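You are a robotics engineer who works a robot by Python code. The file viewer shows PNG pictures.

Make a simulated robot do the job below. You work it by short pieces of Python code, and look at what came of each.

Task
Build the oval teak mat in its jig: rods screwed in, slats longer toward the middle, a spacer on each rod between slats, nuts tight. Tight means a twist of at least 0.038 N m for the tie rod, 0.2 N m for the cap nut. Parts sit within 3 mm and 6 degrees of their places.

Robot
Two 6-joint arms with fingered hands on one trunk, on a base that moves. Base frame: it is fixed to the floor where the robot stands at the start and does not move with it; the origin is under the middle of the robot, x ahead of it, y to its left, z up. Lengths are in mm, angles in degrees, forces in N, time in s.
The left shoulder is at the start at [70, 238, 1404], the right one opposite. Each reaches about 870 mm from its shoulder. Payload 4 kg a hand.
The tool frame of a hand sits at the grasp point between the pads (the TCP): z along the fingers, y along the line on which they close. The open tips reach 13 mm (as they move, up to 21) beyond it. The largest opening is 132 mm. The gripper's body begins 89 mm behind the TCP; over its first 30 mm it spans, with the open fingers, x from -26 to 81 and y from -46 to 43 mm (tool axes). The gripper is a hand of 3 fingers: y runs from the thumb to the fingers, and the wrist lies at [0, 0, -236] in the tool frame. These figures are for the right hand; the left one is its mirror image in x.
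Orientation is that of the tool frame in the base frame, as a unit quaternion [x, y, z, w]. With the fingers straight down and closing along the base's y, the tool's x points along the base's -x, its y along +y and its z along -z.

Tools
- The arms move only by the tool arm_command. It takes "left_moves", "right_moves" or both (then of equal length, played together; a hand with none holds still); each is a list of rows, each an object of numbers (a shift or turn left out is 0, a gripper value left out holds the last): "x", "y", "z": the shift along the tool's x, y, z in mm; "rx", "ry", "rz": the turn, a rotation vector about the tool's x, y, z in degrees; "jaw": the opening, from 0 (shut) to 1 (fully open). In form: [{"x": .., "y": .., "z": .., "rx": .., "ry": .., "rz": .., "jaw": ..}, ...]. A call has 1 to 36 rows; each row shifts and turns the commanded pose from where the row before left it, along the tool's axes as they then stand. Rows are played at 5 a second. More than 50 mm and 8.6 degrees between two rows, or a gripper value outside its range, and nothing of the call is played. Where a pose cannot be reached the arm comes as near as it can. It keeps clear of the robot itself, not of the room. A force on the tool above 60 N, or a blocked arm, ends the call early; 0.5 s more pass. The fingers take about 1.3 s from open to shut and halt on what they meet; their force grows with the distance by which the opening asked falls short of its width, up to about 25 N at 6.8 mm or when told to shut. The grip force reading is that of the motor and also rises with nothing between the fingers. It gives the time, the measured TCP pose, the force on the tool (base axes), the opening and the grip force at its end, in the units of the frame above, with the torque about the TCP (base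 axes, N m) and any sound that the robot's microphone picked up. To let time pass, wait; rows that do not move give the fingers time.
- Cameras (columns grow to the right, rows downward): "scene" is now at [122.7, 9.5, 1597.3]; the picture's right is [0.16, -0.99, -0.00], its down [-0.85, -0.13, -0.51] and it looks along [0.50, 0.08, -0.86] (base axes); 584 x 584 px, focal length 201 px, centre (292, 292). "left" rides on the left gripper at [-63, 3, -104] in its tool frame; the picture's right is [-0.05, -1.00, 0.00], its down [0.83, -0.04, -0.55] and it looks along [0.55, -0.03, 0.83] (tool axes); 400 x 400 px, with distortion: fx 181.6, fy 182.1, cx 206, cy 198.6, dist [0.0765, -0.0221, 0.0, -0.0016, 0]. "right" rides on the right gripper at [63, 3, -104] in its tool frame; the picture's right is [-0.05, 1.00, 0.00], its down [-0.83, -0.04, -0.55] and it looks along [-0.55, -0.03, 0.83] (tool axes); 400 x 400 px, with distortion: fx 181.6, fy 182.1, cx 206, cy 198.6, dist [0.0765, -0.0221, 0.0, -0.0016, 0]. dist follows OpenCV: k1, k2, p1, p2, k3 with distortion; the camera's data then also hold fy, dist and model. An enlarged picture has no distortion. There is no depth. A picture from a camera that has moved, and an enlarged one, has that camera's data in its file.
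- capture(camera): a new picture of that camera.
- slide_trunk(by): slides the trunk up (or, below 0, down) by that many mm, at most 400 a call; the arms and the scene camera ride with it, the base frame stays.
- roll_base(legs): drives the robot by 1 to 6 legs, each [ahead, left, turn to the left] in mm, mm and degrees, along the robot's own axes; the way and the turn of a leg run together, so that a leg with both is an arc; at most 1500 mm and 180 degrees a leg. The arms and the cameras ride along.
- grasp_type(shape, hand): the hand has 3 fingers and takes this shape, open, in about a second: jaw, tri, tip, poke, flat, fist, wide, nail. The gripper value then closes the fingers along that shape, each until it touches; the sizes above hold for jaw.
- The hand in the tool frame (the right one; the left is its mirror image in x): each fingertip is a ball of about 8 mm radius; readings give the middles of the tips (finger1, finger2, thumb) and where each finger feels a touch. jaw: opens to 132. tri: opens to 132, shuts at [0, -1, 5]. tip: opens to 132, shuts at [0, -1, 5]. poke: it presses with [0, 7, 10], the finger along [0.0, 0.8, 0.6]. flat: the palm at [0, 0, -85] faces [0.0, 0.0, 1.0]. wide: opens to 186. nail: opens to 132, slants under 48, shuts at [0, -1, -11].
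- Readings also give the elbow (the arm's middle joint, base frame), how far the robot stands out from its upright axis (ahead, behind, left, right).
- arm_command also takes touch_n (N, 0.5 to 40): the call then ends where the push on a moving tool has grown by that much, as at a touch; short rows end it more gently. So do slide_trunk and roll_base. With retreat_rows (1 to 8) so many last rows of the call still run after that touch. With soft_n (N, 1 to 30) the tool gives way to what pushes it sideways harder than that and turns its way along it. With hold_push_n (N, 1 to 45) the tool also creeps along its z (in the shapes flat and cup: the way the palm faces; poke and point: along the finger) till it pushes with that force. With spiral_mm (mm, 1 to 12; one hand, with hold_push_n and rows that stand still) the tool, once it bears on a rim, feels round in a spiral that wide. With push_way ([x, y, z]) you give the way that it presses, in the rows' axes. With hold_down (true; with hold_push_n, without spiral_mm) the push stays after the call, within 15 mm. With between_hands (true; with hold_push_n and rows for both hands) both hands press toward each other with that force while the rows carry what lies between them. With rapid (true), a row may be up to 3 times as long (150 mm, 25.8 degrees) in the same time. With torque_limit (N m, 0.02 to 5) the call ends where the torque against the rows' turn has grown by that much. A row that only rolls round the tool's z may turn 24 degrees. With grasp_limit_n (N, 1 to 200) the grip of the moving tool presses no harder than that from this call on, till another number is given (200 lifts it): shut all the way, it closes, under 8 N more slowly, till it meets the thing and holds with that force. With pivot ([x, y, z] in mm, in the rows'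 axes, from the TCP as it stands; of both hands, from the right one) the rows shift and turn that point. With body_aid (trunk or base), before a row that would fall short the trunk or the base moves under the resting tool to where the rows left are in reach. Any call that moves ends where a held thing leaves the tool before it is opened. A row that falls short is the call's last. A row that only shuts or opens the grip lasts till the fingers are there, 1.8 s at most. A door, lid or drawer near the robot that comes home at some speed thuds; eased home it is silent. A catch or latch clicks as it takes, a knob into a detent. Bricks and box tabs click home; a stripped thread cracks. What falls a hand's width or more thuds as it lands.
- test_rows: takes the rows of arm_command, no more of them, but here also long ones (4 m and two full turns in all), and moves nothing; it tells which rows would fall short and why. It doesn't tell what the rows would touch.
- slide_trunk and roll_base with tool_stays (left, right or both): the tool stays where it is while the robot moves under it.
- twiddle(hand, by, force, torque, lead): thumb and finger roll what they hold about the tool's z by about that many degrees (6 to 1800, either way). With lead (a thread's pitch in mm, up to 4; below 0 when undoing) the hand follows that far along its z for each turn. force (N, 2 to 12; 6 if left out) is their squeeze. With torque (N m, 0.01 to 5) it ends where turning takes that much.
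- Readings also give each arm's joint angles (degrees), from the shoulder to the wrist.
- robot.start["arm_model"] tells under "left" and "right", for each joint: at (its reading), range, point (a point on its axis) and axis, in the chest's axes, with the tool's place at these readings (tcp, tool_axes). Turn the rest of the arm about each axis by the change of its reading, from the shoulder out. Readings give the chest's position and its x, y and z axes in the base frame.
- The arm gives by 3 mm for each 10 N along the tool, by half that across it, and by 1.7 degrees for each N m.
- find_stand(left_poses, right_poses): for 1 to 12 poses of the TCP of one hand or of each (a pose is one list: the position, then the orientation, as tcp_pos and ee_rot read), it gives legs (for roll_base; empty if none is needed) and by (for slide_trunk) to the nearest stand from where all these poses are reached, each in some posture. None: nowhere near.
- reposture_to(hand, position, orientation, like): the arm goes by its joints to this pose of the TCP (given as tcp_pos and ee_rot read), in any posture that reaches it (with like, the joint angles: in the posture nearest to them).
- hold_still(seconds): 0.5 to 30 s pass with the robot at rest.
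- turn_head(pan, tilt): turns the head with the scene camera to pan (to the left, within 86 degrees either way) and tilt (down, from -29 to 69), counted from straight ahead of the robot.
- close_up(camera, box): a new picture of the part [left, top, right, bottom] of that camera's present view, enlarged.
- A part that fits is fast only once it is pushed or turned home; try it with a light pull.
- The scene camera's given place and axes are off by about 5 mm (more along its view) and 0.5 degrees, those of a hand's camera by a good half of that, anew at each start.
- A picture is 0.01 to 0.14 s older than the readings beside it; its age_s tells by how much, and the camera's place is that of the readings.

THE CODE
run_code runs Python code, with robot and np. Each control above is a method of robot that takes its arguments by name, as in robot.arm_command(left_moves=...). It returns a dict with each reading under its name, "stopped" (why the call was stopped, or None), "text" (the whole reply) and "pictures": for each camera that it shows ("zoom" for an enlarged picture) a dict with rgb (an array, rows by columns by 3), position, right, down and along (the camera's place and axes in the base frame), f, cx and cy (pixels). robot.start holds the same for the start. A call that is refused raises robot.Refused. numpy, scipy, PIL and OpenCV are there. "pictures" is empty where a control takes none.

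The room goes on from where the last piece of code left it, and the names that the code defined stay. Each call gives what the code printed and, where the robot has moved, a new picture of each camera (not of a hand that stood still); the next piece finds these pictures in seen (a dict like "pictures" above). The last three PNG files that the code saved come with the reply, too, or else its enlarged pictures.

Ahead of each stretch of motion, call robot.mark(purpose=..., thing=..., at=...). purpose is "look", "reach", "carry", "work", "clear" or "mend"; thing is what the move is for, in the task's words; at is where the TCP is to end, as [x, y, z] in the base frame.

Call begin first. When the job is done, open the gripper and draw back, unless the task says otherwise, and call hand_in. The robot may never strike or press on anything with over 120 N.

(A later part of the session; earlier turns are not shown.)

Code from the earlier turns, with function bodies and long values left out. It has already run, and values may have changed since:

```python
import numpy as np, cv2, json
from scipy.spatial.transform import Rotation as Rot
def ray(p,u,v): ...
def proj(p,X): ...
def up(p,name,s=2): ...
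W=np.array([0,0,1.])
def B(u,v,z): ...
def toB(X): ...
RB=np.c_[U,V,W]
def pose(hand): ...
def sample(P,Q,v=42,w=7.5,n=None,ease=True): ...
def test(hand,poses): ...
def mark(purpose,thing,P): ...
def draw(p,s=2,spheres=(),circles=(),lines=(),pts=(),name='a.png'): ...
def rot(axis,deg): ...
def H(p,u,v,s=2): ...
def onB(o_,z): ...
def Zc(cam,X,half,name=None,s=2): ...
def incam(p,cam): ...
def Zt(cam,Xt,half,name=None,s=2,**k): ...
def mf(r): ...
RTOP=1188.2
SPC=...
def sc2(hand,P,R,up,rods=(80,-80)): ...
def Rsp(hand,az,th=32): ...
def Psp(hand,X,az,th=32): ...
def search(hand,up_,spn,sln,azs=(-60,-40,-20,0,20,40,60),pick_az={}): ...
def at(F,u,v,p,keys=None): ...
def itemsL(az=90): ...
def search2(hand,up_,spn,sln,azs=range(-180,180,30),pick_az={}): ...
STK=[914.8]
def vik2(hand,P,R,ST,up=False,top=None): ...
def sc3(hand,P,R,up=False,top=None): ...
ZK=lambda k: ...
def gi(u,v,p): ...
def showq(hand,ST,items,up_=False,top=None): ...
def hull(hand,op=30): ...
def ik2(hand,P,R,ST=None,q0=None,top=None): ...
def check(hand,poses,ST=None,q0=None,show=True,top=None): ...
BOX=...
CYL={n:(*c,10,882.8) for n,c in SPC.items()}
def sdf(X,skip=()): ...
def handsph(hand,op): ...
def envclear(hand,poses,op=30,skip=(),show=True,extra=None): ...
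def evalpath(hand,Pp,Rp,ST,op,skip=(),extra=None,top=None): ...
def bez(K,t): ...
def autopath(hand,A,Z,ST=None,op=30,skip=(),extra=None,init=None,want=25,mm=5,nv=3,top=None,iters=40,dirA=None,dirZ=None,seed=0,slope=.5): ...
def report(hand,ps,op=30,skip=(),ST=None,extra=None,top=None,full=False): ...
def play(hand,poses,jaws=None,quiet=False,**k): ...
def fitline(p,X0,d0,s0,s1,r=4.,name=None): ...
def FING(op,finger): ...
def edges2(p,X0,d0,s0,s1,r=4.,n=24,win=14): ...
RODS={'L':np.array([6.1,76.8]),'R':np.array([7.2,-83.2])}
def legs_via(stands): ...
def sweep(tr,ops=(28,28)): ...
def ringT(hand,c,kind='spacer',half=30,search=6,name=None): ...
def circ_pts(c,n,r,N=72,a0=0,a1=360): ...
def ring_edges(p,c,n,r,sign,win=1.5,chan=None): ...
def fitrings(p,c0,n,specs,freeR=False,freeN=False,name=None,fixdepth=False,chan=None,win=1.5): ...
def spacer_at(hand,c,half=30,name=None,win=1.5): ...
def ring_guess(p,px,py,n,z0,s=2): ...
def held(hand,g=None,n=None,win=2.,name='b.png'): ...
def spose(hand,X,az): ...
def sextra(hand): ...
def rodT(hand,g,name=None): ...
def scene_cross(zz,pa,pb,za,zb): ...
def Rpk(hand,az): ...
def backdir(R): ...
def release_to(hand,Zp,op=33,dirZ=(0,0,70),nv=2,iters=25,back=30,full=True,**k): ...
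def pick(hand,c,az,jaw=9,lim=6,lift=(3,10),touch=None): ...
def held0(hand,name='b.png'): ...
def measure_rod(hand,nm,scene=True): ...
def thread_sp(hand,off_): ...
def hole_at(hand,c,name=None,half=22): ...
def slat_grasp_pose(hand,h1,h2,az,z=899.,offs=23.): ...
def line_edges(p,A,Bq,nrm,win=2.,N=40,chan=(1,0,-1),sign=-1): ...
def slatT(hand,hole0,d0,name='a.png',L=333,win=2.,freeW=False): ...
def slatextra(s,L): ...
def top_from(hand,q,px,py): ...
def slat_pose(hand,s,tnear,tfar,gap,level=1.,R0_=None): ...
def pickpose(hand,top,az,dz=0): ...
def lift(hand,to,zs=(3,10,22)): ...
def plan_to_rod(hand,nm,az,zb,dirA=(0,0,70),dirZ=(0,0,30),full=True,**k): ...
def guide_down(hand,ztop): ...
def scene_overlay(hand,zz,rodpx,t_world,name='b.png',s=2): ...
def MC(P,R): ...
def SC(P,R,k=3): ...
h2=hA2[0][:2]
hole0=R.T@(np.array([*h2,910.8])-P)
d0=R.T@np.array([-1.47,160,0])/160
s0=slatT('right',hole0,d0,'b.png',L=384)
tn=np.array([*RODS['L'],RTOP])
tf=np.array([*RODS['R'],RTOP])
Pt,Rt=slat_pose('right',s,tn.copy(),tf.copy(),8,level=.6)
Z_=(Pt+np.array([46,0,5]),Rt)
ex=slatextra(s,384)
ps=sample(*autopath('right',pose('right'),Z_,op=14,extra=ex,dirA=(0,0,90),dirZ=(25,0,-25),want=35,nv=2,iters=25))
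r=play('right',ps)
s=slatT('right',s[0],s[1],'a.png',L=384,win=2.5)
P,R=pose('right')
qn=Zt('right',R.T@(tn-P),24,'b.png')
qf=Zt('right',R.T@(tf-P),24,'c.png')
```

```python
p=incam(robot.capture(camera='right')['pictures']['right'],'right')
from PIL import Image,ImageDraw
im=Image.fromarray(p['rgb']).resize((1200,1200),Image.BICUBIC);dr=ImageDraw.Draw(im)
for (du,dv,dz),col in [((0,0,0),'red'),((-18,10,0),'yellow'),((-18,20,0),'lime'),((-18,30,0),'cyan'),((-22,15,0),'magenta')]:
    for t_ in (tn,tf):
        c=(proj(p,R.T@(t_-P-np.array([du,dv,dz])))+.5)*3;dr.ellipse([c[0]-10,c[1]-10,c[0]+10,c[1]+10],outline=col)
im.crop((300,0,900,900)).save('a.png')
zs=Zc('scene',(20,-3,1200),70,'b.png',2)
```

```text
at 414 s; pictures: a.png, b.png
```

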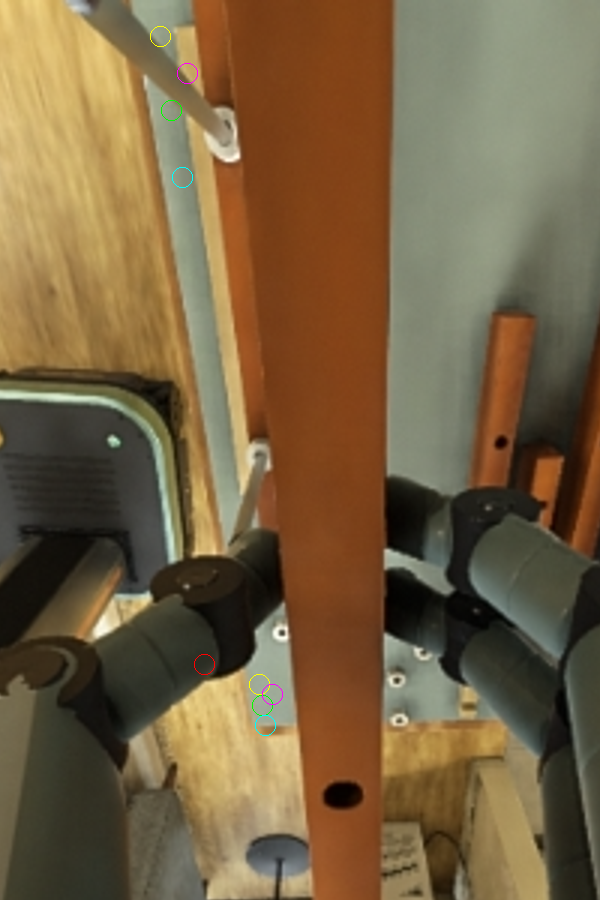

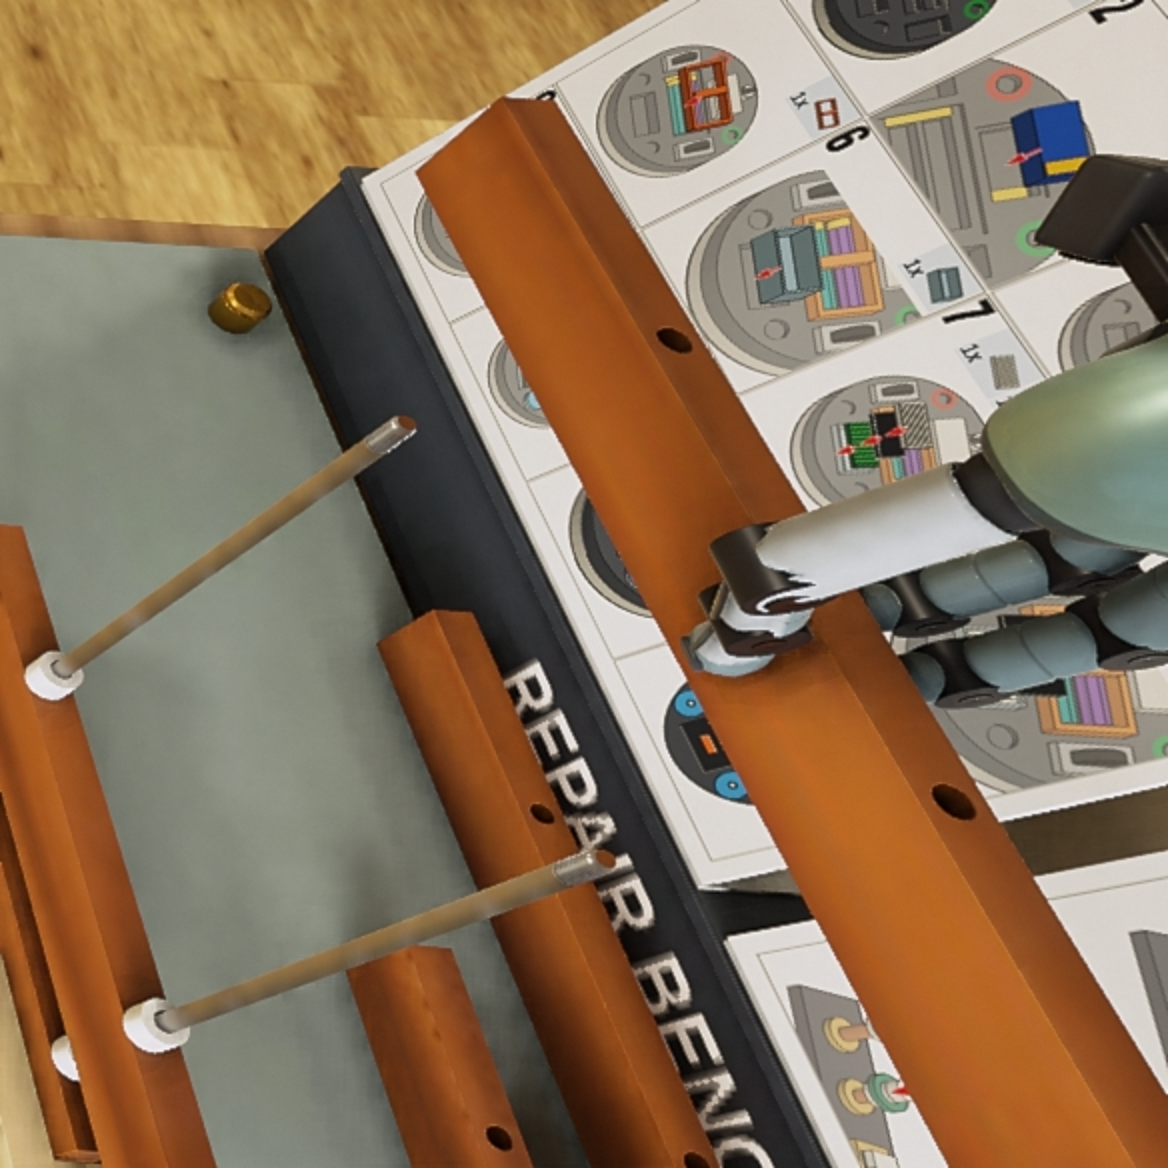

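```python
P,R=pose('right');Pn=P+np.array([-22,12,0]);mark('carry','slat',Pt)
r=play('right',[(P+(Pn-P)*.55,R),(Pn,R)])
s=slatT('right',s[0],s[1],None,L=384,win=2.5)
P,R=pose('right')
qn=Zt('right',R.T@(tn-P),20);qf=Zt('right',R.T@(tf-P),20)
draw(qn,2,circles=[(R.T@(tn-P),R.T@W,2.8)],name='b.png');draw(qf,2,circles=[(R.T@(tf-P),R.T@W,2.8)],name='c.png')
```

```text
stopped: None | t 415.1
right joints allow a turn about the tool's z of: [70.0, -260.0] stops so far: 1
right P [  31.97  -14.87 1232.5 ] z [-0.    0.01 -1.  ] x [-0.    1.    0.01] F [-0.54 -0.   -1.8 ] M [-0.07 -0.01 -0.01] open 14.0 grip 21.7 q [17.3, 63.2, 0.0, 101.0, 66.8, -110.9, 95.7]
stand [-501.46 -413.34   85.31 1491.4 ]
slat hole [-56.34   1.5  -13.71] dir [ 1.   -0.01  0.04] half width 10.00 rms 0.050 n 245
at 415 s; pictures: scene, right, b.png, c.png
```

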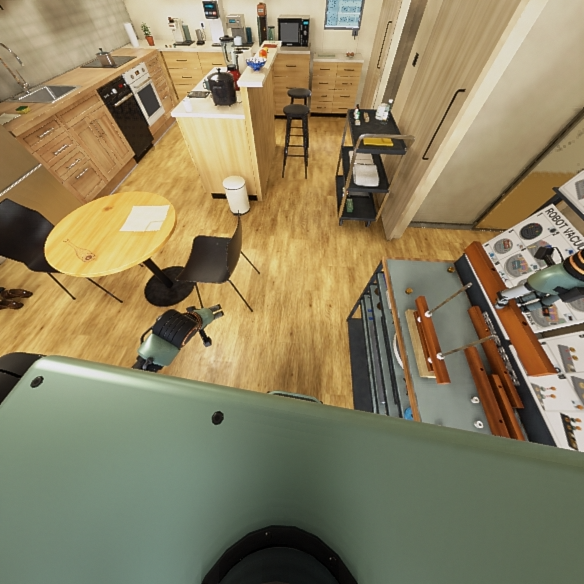

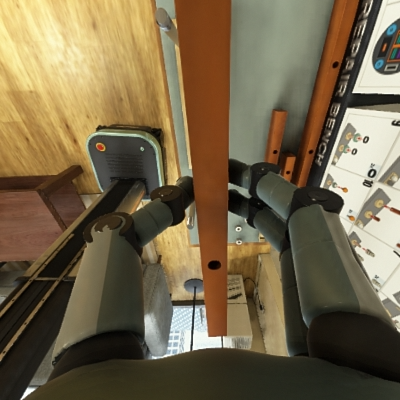

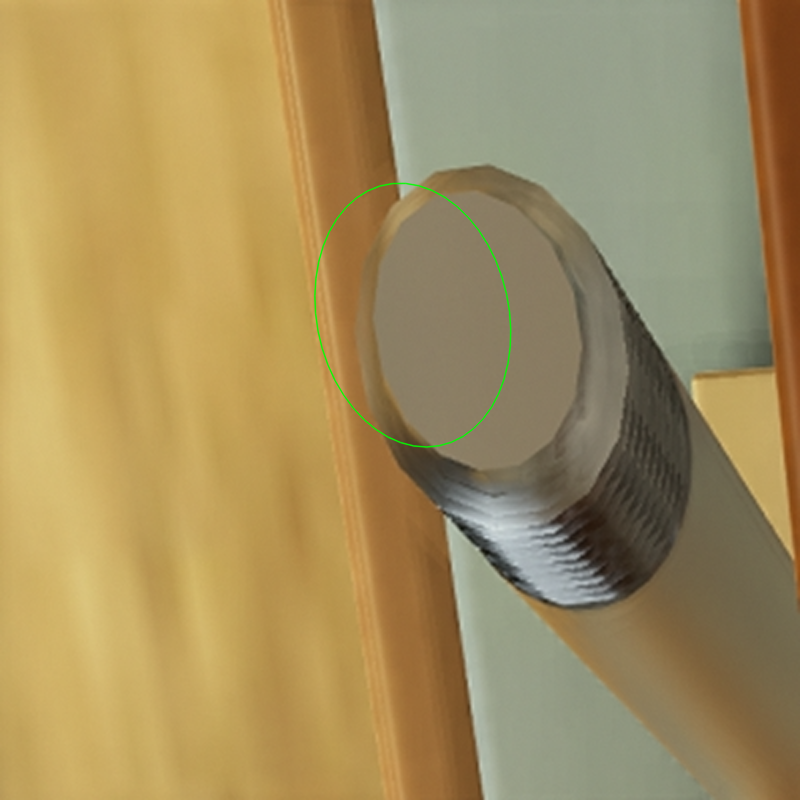

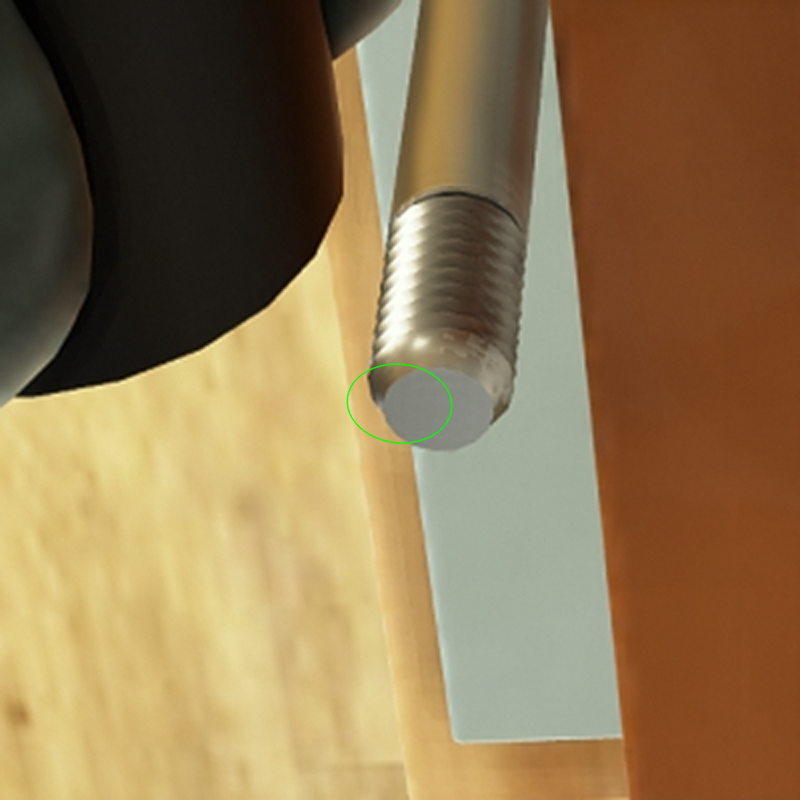

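```python
tn1=top_from('right',qn,478,330);tf1=top_from('right',qf,437,409);print(tn1,tf1,np.linalg.norm(tn1-tf1))
Pt,Rt=slat_pose('right',s,tn1.copy(),tf1.copy(),7,level=.7);print(Pt,Rt[:,2])
hole,d,n=s
for k in (0,160): print(Pt+Rt@(hole+d*k-n*40),Pt+Rt@(hole+d*k))
test('right',[(Pt,Rt)]);print(ik2('right',Pt,Rt))
```

```text
[   7.94   76.43 1188.2 ] [   9.2   -83.68 1188.2 ] 160.11266276723157
[   7.67  -26.59 1224.45] [-0.    0.03 -1.  ]
[   9.2   -83.62 1196.36] [   9.32  -83.33 1236.35]
[   7.94   76.37 1195.2 ] [   8.06   76.66 1235.2 ]
every row is in reach
right fingertips at the last pose, as now bent (base frame): [[476.0, -25.0, 1217.0], [484.0, -47.0, 1217.0], [451.0, -48.0, 1218.0]]
(array([   9.13,   70.13,    0.  ,  107.24,   73.37, -102.72,  101.9 ]), np.float64(4.935643190587648), np.float64(210.3076763720493))
at 415 s; pictures: scene
```

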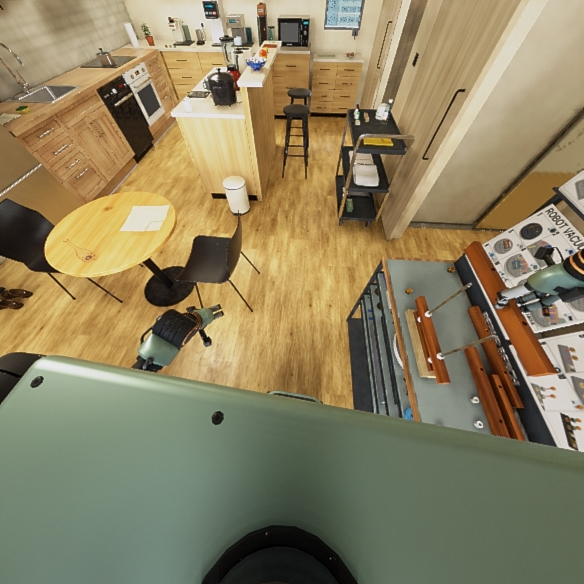

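```python
P,R=pose('right');mark('carry','slat',Pt)
Rh=(Rot.from_rotvec(Rot.from_matrix(Rt@R.T).as_rotvec()*.6)*Rot.from_matrix(R)).as_matrix()
r=play('right',[(P+(Pt-P)*np.array([.6,.6,.3]),Rh),(Pt,Rt)])
def scene_slat(s,name='a.png'):
    out=[]
    P,R=pose('right');hole,d,n=s
    for nm,k in (('L',160),('R',0)):
        X=P+R@(hole+d*k);z=Zc('scene',X-W*25,18)
        f=fitrings(z,B(*(X+np.array([-2.5,1.5,0]))),W,[(5.3,1)],freeR=False,win=1.5,chan=(1,0,0));c=toB(f[0])
        draw(z,1,circles=[(B(*c),W,5.3),(B(*(c-R@n*40)),W,5.3),(B(c[0],c[1],RTOP),W,2.9)],name='%s.png'%nm);print(nm,X,c,f[2])
scene_slat(s)
```

```text
stopped: None | t 416.0
right joints allow a turn about the tool's z of: [70.0, -270.0] stops so far: 1
right P [   5.64  -27.21 1223.1 ] z [-0.    0.04 -1.  ] x [0.01 1.   0.04] F [-0.35 -0.61 -1.4 ] M [-0.03  0.01  0.03] open 14.0 grip 21.8 q [9.7, 69.1, 0.0, 108.0, 72.5, -103.5, 102.9]
stand [-501.46 -413.34   85.31 1491.3 ]
L [   6.94   75.98 1234.34] [  23.43   93.57 1217.81] 0.149194842936212
R [   6.79  -84.02 1234.73] [  14.31  -76.38 1226.53] 0.05888809451297661
at 416 s; pictures: scene, right, L.png, R.png
```

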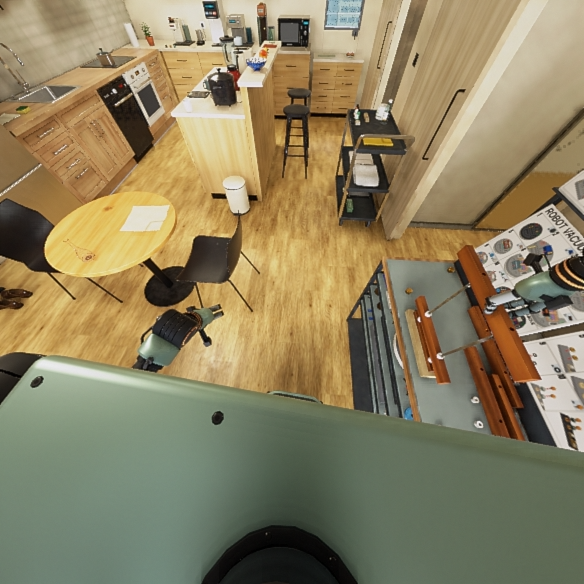

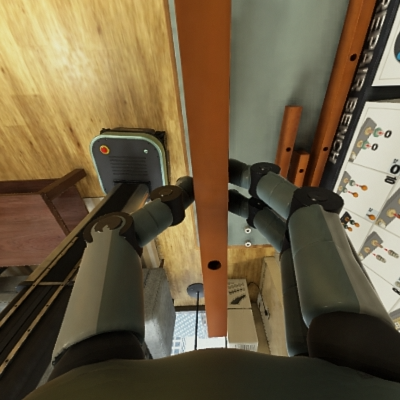

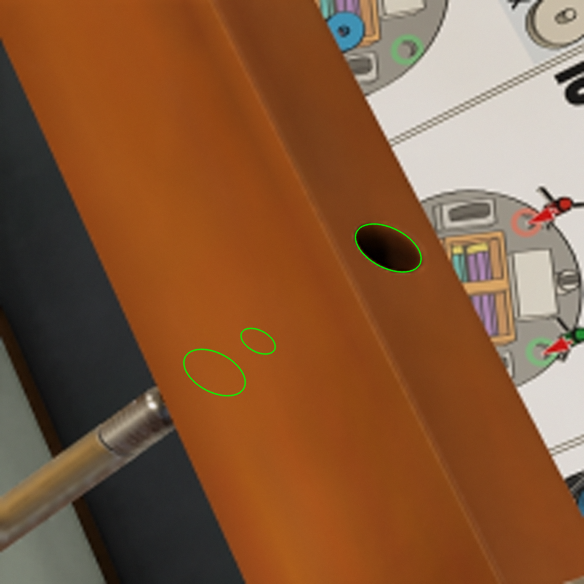

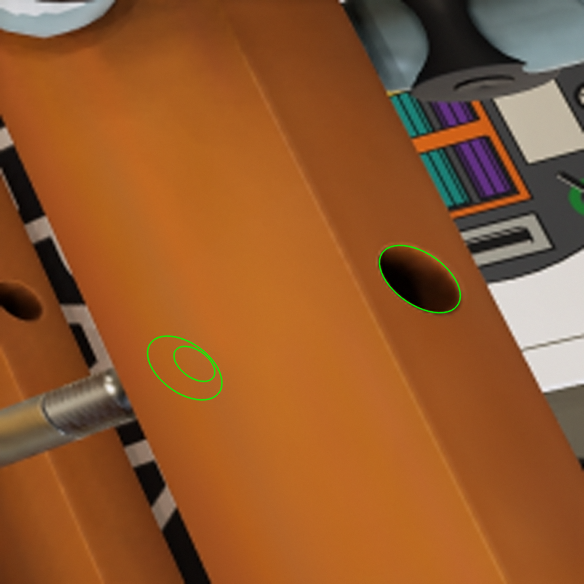

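```python
def scene_hole(X):
    z=Zc('scene',X-W*25,18);f=fitrings(z,B(*(X+np.array([-1,1,0]))),W,[(5.3,1)],freeR=True,win=1.5,chan=(1,0,0));return toB(f[0]),f[1],z
P,R=pose('right');hole,d,n=s
for k in (160,0):
    X=P+R@(hole+d*k);print(X,scene_hole(X)[:2])
print(onB(zs,*H(zs,404,424)[1:],RTOP) if False else '')
for px,py in ((404,424),(604,858)):
    o,dd=ray(*H(zs,px,py));o=toB(o);dd=RB.T@dd;print(o+dd*(RTOP-o[2])/dd[2],o)
```

```text
[   6.94   75.98 1234.34] (array([   4.92,   80.02, 1234.34]), array([5.12]))
[   6.79  -84.02 1234.73] (array([   4.93,  -80.23, 1234.73]), array([5.08]))

[   2.1    78.35 1188.2 ] [-498.45 -289.61 1684.43]
[   3.83  -80.72 1188.2 ] [-498.45 -289.61 1684.43]
at 416 s; pictures: 1095_zoom.png, 1097_zoom.png
```

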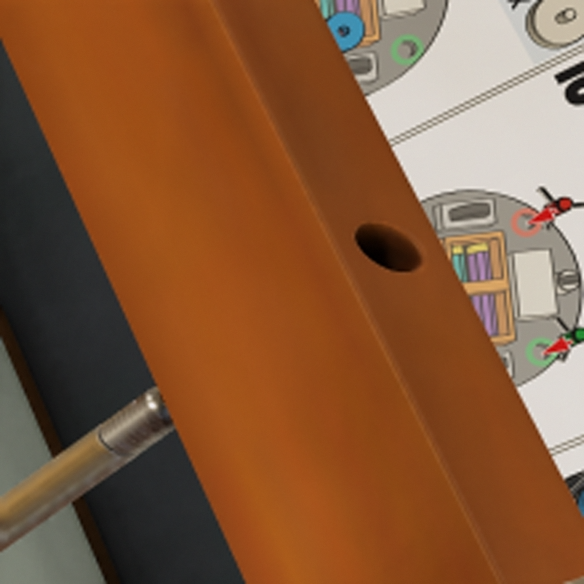

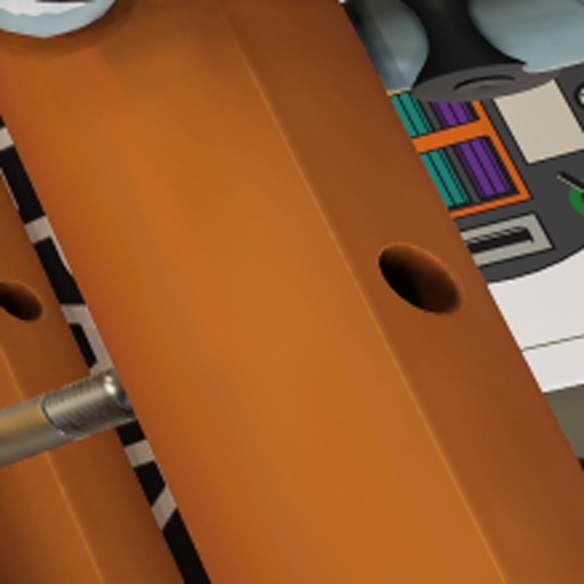

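```python
P,R=pose('right');mark('work','slat',P-W*28)
r=play('right',[(P-W*z_,R) for z_ in (3,6,9,12,16,21,28)],touch_n=2);print(r.get('right_touch'))
z=Zc('scene',(7,-3,1200),60,'a.png',1)
```

```text
stopped: stopped in row 6 (right hand): the force on the tool changed by as much as was asked; the commanded pose now lies on the row's line, as far along as the tool got | t 417.6
right joints allow a turn about the tool's z of: [70.0, -270.0] stops so far: 1 stopped in row 6 (right hand): the force on the tool changed by as much as was asked; the commanded pose now lies on the row's line, as far along as the tool got
right P [   7.11  -25.96 1211.3 ] z [-0.    0.04 -1.  ] x [0.01 1.   0.04] F [ 0.52  0.22 -1.7 ] M [-0.06 -0.01  0.  ] open 14.0 grip 21.7 q [8.5, 68.2, 0.0, 107.7, 71.2, -102.5, 102.4]
stand [-501.46 -413.34   85.31 1491.3 ]
[[10.7, 8.9, 4.9], [-12.5, 9.9, 4.8], [-0.2, -10.3, 4.1]]
at 418 s; pictures: scene, right, a.png
```

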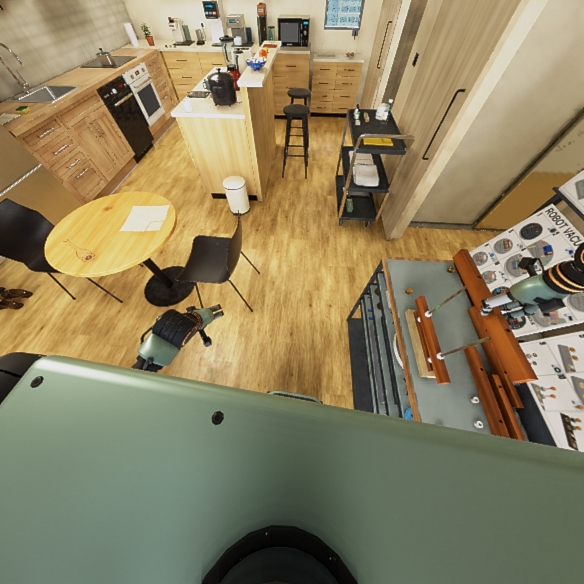

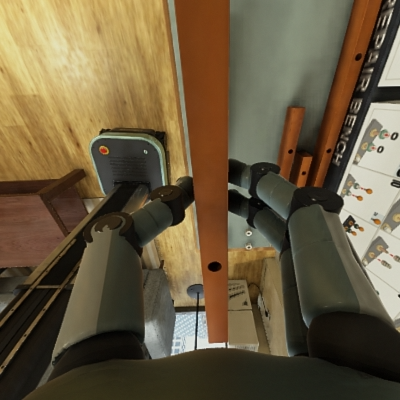

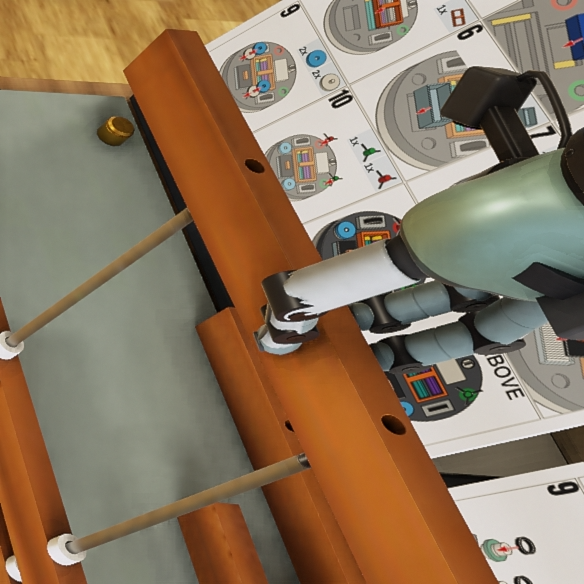

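```python
s2=slatT('right',s[0]+np.array([0,0,-2.]),s[1]+np.array([0,0,.035]),'b.png',L=384,win=3)
P,R=pose('right');hole,d,n=s2
for k in (0,160): print(P+R@(hole+d*k-n*40),P+R@(hole+d*k))
for k in (160,0):
    X=P+R@(hole+d*k);c,r_,z=scene_hole(X);print(X,c,r_)
up(Zc('scene',(7,-83,1205),16),'a.png',2)
```

```text
slat hole [-56.33   1.6  -15.46] dir [ 1.   -0.01  0.07] half width 10.00 rms 0.039 n 298
[   8.31  -84.26 1184.81] [   8.4   -82.81 1224.78]
[   7.76   75.63 1179.  ] [   7.85   77.09 1218.98]
[   7.85   77.09 1218.98] [   4.94   80.76 1218.98] [4.87]
[   8.4   -82.81 1224.78] [   5.12  -79.22 1224.78] [5.05]
at 418 s; pictures: b.png, a.png
```

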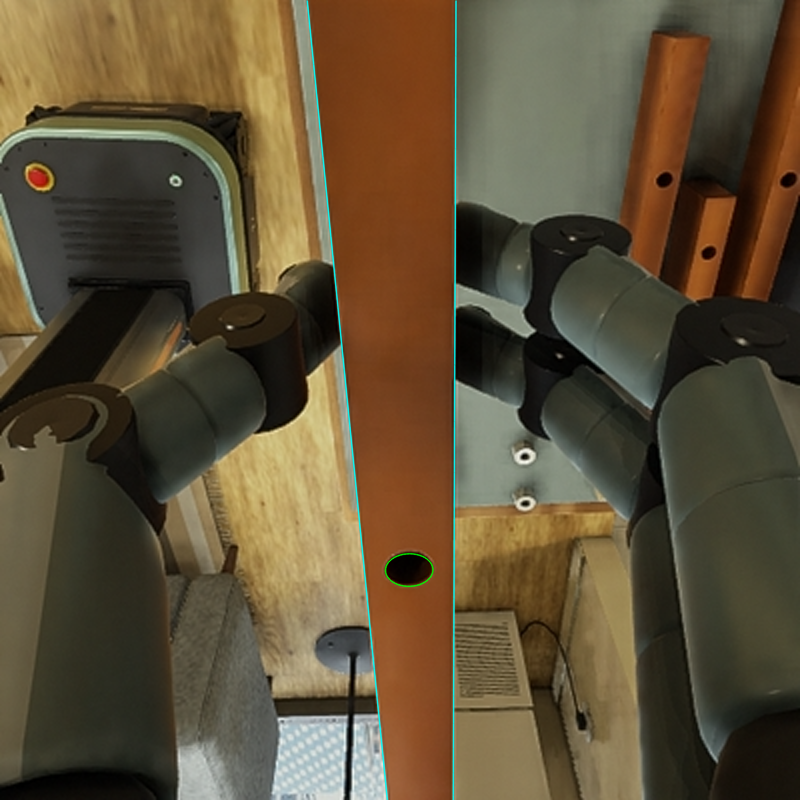

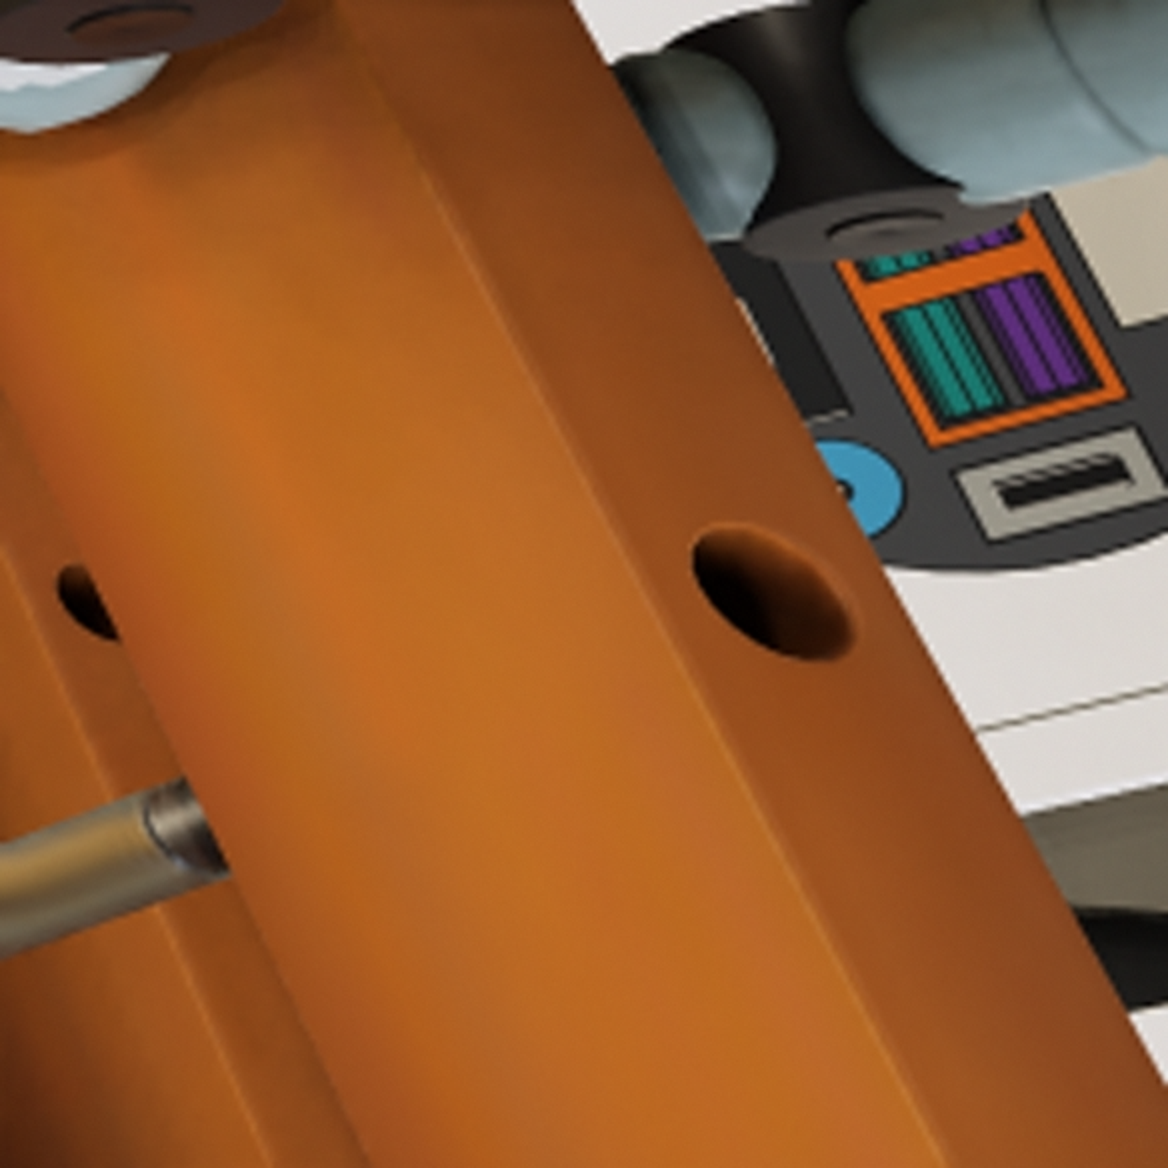

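```python
s=s2
P,R=pose('right');mark('work','slat',P-W*42)
r=play('right',[(P-W*z_,R) for z_ in (3,7,12,18,25,33,42)],touch_n=2.5);print(r.get('right_touch'))
s=slatT('right',s[0],s[1],'b.png',L=384,win=2.5)
P,R=pose('right');hole,d,n=s
for k in (0,160): print(P+R@(hole+d*k-n*40),P+R@(hole+d*k))
z=Zc('scene',(7,-3,1190),60,'a.png',1)
```

```text
stopped: None | t 419.9
right joints allow a turn about the tool's z of: [70.0, -270.0] stops so far: 1
right P [   5.51  -25.65 1170.3 ] z [-0.    0.04 -1.  ] x [0.01 1.   0.04] F [-0.33 -1.37 -2.3 ] M [-0.03  0.01  0.  ] open 14.0 grip 22.2 q [5.2, 63.8, 0.0, 106.1, 65.8, -99.9, 100.2]
stand [-501.46 -413.34   85.31 1491.4 ]
[[11.0, 9.5, 5.4], [-12.2, 9.4, 4.5], [0.0, -9.9, 4.3]]
slat hole [-56.32   1.72 -15.28] dir [ 1.   -0.01  0.07] half width 10.00 rms 0.040 n 300
[   6.83  -83.77 1143.63] [   6.92  -82.48 1183.6 ]
[   5.93   76.14 1138.47] [   6.02   77.43 1178.45]
at 420 s; pictures: scene, right, b.png, a.png
```

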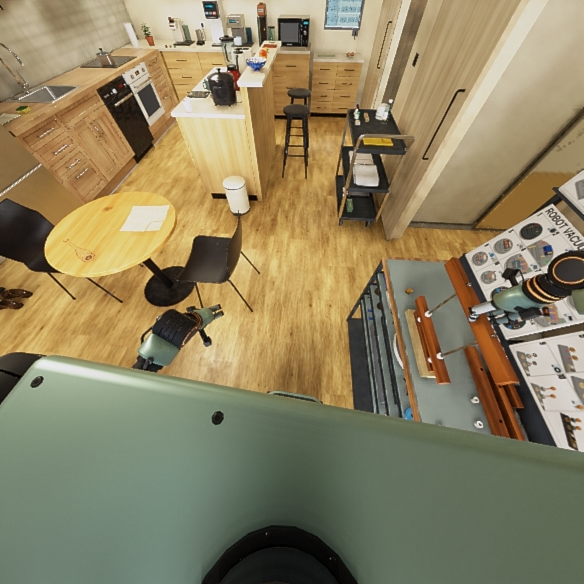

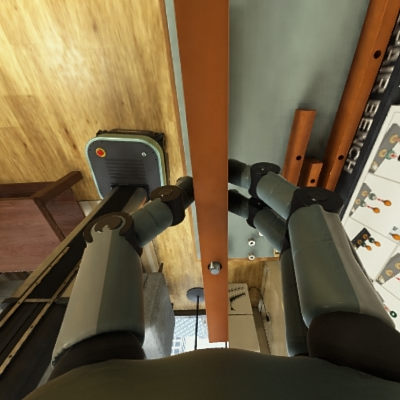

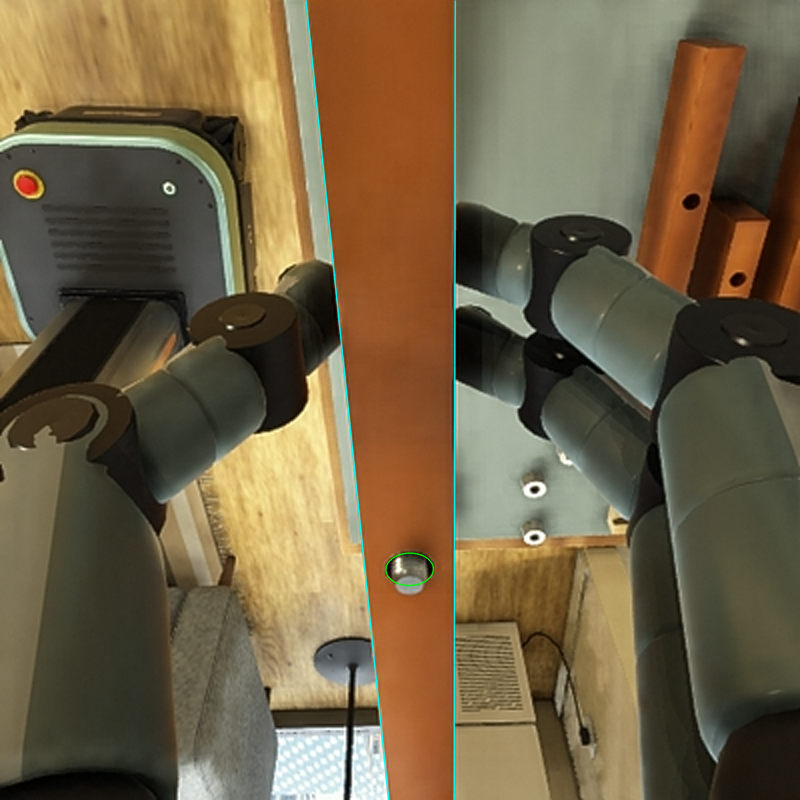

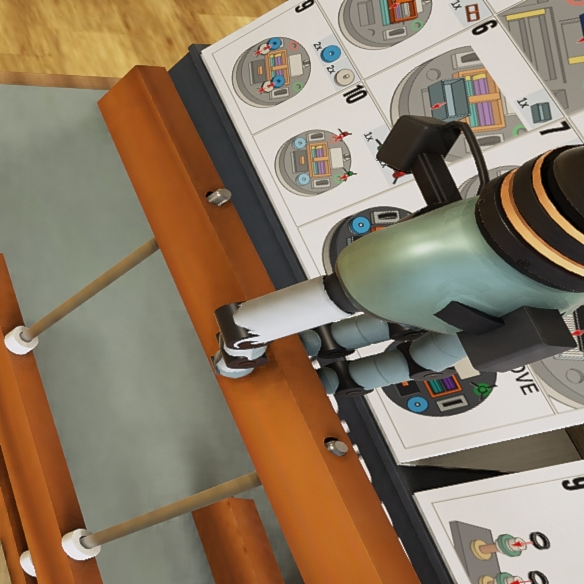

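```python
def slat_down(hand,s,tilt,ztop,n=7):
    P,R=pose(hand);hole,d,nn=s;piv=hole+d*80-nn*20;X=P+R@piv
    t0=np.degrees(np.arcsin(R[1,2]));out=[]
    for t in np.linspace(0,1,n+1)[1:]:
        a=(tilt-t0)*min(1,t*2.2);Rn=rot((1,0,0),a)@R
        out.append((np.r_[X[:2],X[2]+(ztop-20-X[2])*t]-Rn@piv,Rn))
    return out
RODS0=dict(RODS)
P,R=pose('right');hole,d,n=s
RODS['R']=tuple((P+R@(hole-n*20))[:2]);RODS['L']=tuple((P+R@(hole+d*160-n*20))[:2]);print(RODS)
for tilt in (2,1,0):
    ps=slat_down('right',s,tilt,1018.8+8);print(tilt,ps[-1][0],ps[-1][1][:,2]);envclear('right',ps,14)
report('right',slat_down('right',s,1,1018.8+8),14,full=True)
```

```text
{'L': (np.float64(5.972571285273667), np.float64(76.78862403983806)), 'R': (np.float64(6.877951045749816), np.float64(-83.12569136656563))}
2 [   5.51  -25.65 1016.06] [-0.    0.03 -1.  ]
  clear [('rodR', (10.2, 10, 6)), ('rodL', (13.9, 1, 4)), ('E1', (35.9, 20, 6)), ('spR', (41.4, 20, 6))]
1 [   5.51  -25.49 1016.46] [-0.    0.02 -1.  ]
  clear [('rodL', (11.6, 1, 4)), ('rodR', (12.5, 10, 6)), ('E1', (36.5, 20, 6)), ('spR', (41.9, 20, 6))]
0 [   5.51  -25.32 1016.84] [-0.  0. -1.]
  clear [('rodL', (9.3, 1, 4)), ('rodR', (14.8, 9, 3)), ('E1', (37.1, 20, 6)), ('spR', (42.3, 20, 6))]
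[[   6  -26 1148    4   61  104   63  -99   98    9  141   35]
 [   6  -26 1126    3   58  103   59  -98   96   11  121   34]
 [   6  -25 1105    3   55  101   55  -98   94   13  101   18]
 [   6  -25 1083    2   52   99   52  -97   92   14   81   13]
 [   6  -25 1061    2   49   96   49  -95   90   16   60   12]
 [   6  -25 1038    2   46   94   46  -93   88   17   40   12]
 [   6  -25 1016    2   43   91   44  -91   86   18   20   12]]
7 rows; margin 9.4 (row 0), arm 20, hand 12 (row 4), jump 4 end q [  2.  43.   0.  91.  44. -91.  86.]
at 420 s; pictures: none, as the robot has not moved
```

```python
ps=slat_down('right',s,1.2,1018.8+8,n=7);mark('carry','slat',ps[-1][0]-W*9)
r=play('right',ps)
if not r['stopped']:
    P,R=pose('right');r=play('right',[(P-W*z_,R) for z_ in (4,8,11,14,17)],touch_n=3.5);print(r.get('right_touch'))
s=slatT('right',s[0]+np.array([0,0,2.]),s[1]-np.array([0,0,.04]),'b.png',L=384,win=3)
P,R=pose('right');hole,d,n=s
for k in (0,160): print(P+R@(hole+d*k-n*40),P+R@(hole+d*k))
z=Zc('scene',(7,-3,990),55,'a.png',2)
```

```text
stopped: None | t 421.7
right joints allow a turn about the tool's z of: [80.0, -250.0] stops so far: 1
right P [   4.65  -25.1  1017.4 ] z [-0.    0.03 -1.  ] x [0.01 1.   0.03] F [-0.55 -1.93 -1.4 ] M [-0.01 -0.01 -0.06] open 14.0 grip 22.0 q [1.6, 43.4, 0.0, 91.8, 43.5, -91.3, 86.8]
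stand [-501.46 -413.34   85.31 1491.4 ]
stopped: stopped in row 5 (right hand): the force on the tool changed by as much as was asked; the commanded pose now lies on the row's line, as far along as the tool got | t 423.3
right joints allow a turn about the tool's z of: [80.0, -250.0] stops so far: 1 stopped in row 5 (right hand): the force on the tool changed by as much as was asked; the commanded pose now lies on the row's line, as far along as the tool got
right P [   6.12  -24.93 1004.5 ] z [-0.    0.03 -1.  ] x [0.01 1.   0.03] F [ 1.06 -0.85 -0.4 ] M [ 0.03 -0.03 -0.06] open 14.1 grip 21.7 q [1.8, 42.1, 0.0, 90.2, 42.3, -90.3, 85.7]
stand [-501.46 -413.34   85.31 1490.9 ]
[[10.8, 10.1, 4.9], [-11.9, 10.0, 4.5], [-0.1, -11.7, 4.5]]
slat hole [-57.17   0.89 -13.08] dir [ 1.   -0.01  0.03] half width 10.00 rms 0.041 n 291
[  6.64 -82.56 976.09] [   6.68  -82.43 1016.09]
[  5.61  77.43 975.54] [   5.64   77.57 1015.54]
at 423 s; pictures: scene, right, b.png, a.png
```

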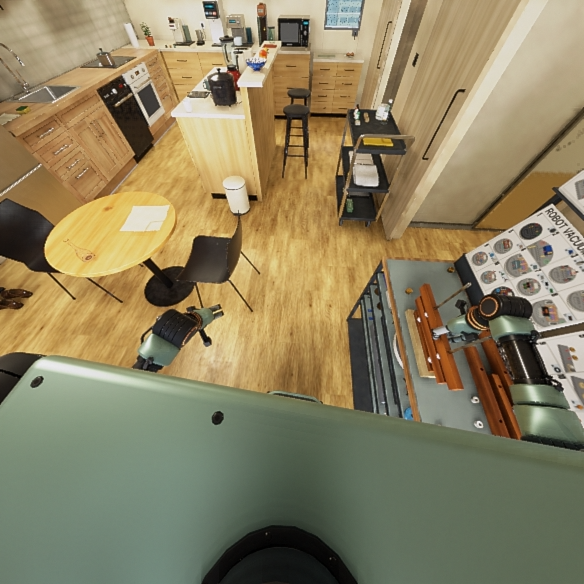

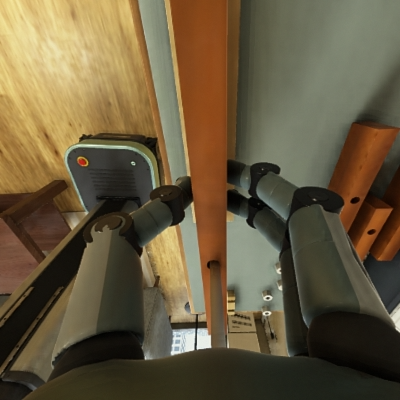

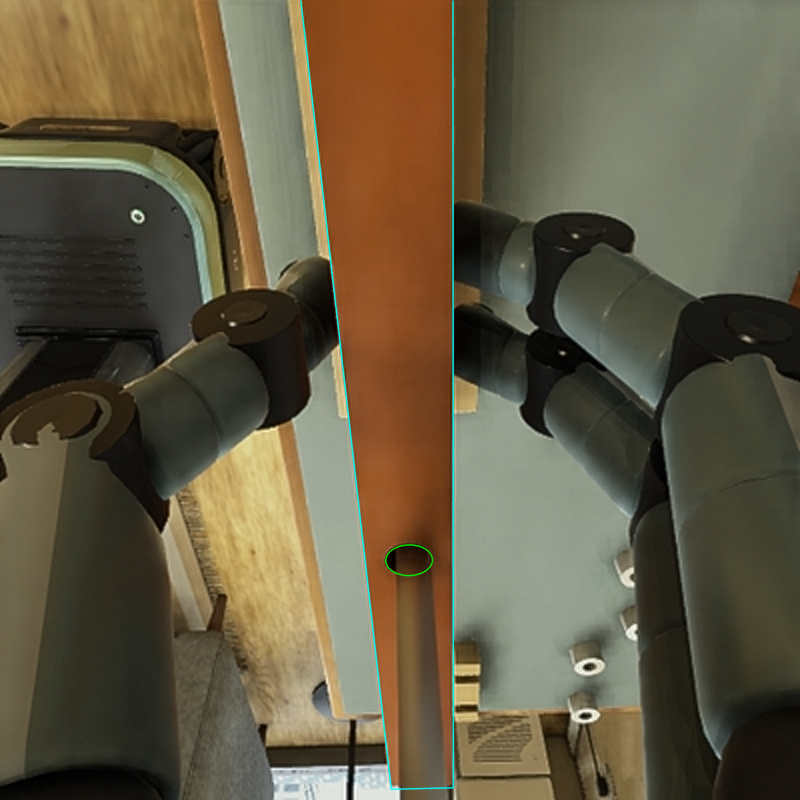

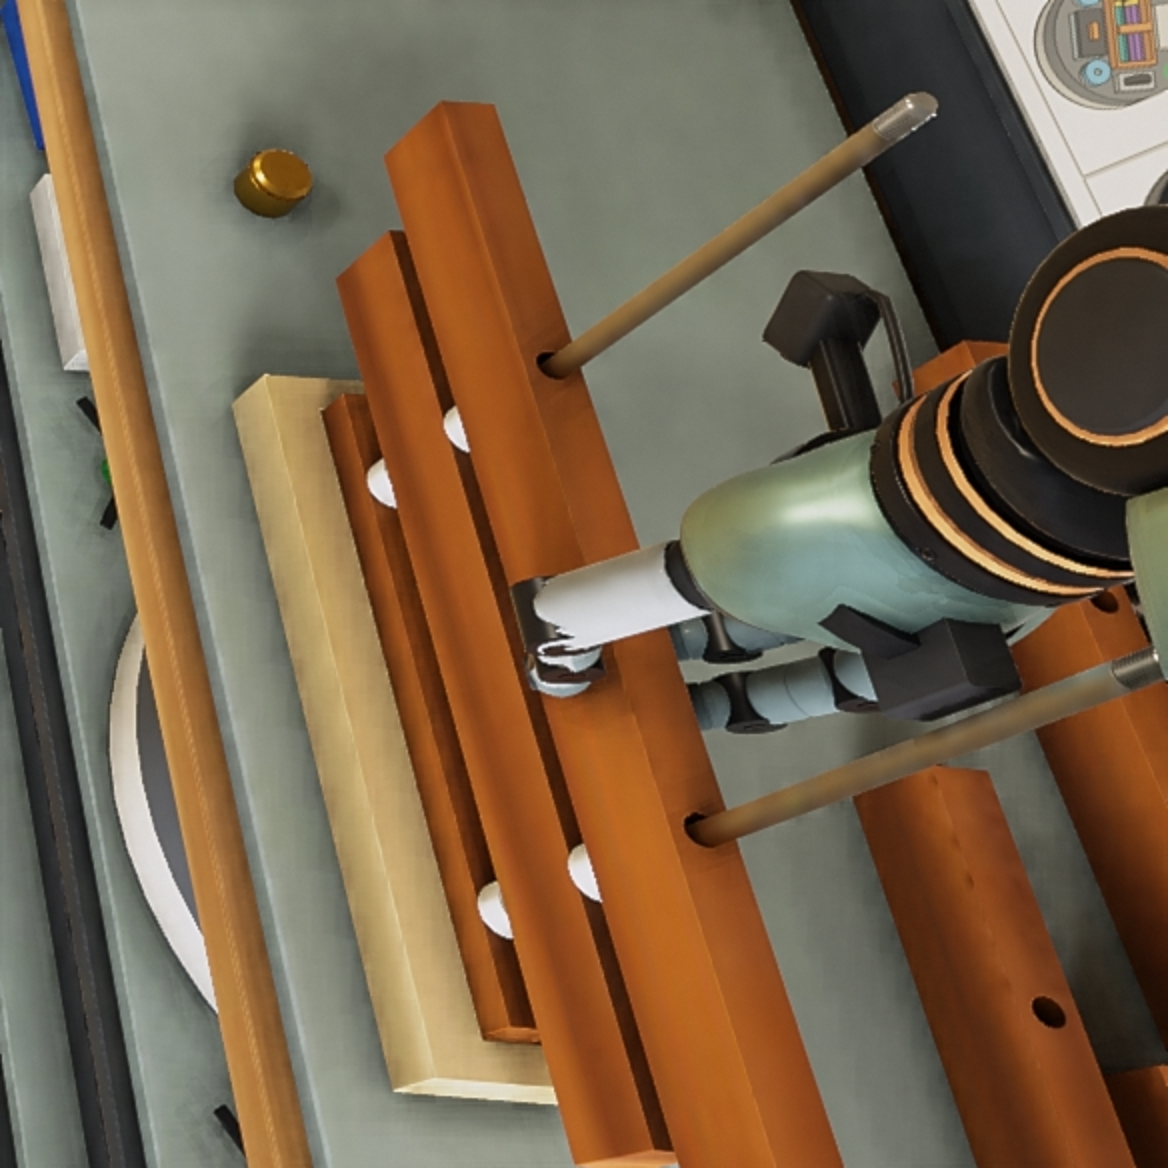

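```python
BOX['A1']=(6.5,-3,0.4,192,10,977,1018);STK[0]=1017.5
CYL.pop('spL',None);CYL.pop('spR',None)
for n_,az in (('s5',30),('s5',45),('s5',60),('s6',30),('s3',45),('s1',45)):
    Zs=[pickpose('right',(*SPC[n_],882.8),az,dz) for dz in (27,0)]
    print(n_,az,end=' ');report('right',Zs,28,skip=(n_,));envclear('right',Zs[1:],28,skip=(n_,))
for az in (40,45,50,55):
    print(az,end=' ');report('right',[spose('right',(*RODS['L'],z_),az) for z_ in (1218,1190,1150,1100,1060,1032)],17,skip=('rodL',))
```

```text
s5 30 2 rows; margin 7.0 (row 0), arm 148, hand 4 (row 1), jump 12 end q [-52.  53.   0.  90.  -2. -33.  30.]
  clear [('s4', (8.8, 30, 0)), ('B', (19.3, 29, 0)), ('s3', (34.8, 34, 0)), ('s6', (35.3, 22, 0))]
s5 45 2 rows; margin 2.3 (row 0), arm 169, hand 4 (row 1), jump 18 end q [-55.  55.   0.  87. -11. -21.  28.]
  clear [('s4', (9.6, 31, 0)), ('B', (13.8, 29, 0)), ('s6', (36.3, 20, 0)), ('rest2', (38.6, 34, 0))]
s5 60 2 rows; margin -0.1 (row 0), arm 170, hand 4 (row 1), jump 25 end q [-57.  57.   0.  83. -30.  -9.  36.]
  clear [('B', (6.9, 34, 0)), ('s4', (13.5, 32, 0)), ('rest2', (31.7, 35, 0)), ('rest1', (37.0, 0, 0))]
s6 30 2 rows; margin 11.7 (row 0), arm 91, hand 4 (row 1), jump 7 end q [-37.  50.   0.  85.   9. -38.  11.]
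  clear [('B', (4.9, 29, 0)), ('s5', (25.3, 33, 0)), ('A1', (38.3, 1, 0)), ('C', (48.0, 29, 0))]
s3 45 2 rows; margin -10.0 (row 0), arm 172, hand 4 (row 1), jump 11 end q [-67.  54.   0.  88. -44. -20.  62.]
  clear [('s4', (13.5, 20, 0)), ('s2', (16.0, 32, 0)), ('rest1', (23.4, 15, 0)), ('rest2', (34.5, 29, 0))]
s1 45 2 rows; margin 1.5 (row 0), arm 168, hand 4 (row 1), jump 7 end q [-59.  39.   0. 105. -23. -36.  22.]
  clear [('rest1', (18.5, 33, 0)), ('A1', (77.1, 26, 0)), ('E1', (89.1, 23, 0)), ('s3', (96.6, 30, 0))]
40 6 rows; margin 11.4 (row 0), arm 56, hand 5 (row 5), jump 7 end q [  4.  29.   0.  96.   7. -77. -22.]
45 6 rows; margin 15.1 (row 0), arm 50, hand 6 (row 5), jump 7 end q [  3.  31.   0.  97.  11. -75. -25.]
50 6 rows; margin 15.0 (row 0), arm 42, hand 6 (row 5), jump 6 end q [  2.  33.   0.  97.  15. -72. -30.]
55 6 rows; margin 13.0 (row 0), arm 34, hand 6 (row 5), jump 6 end q [  1.  35.   0.  97.  19. -69. -34.]
at 423 s; pictures: none, as the robot has not moved
```

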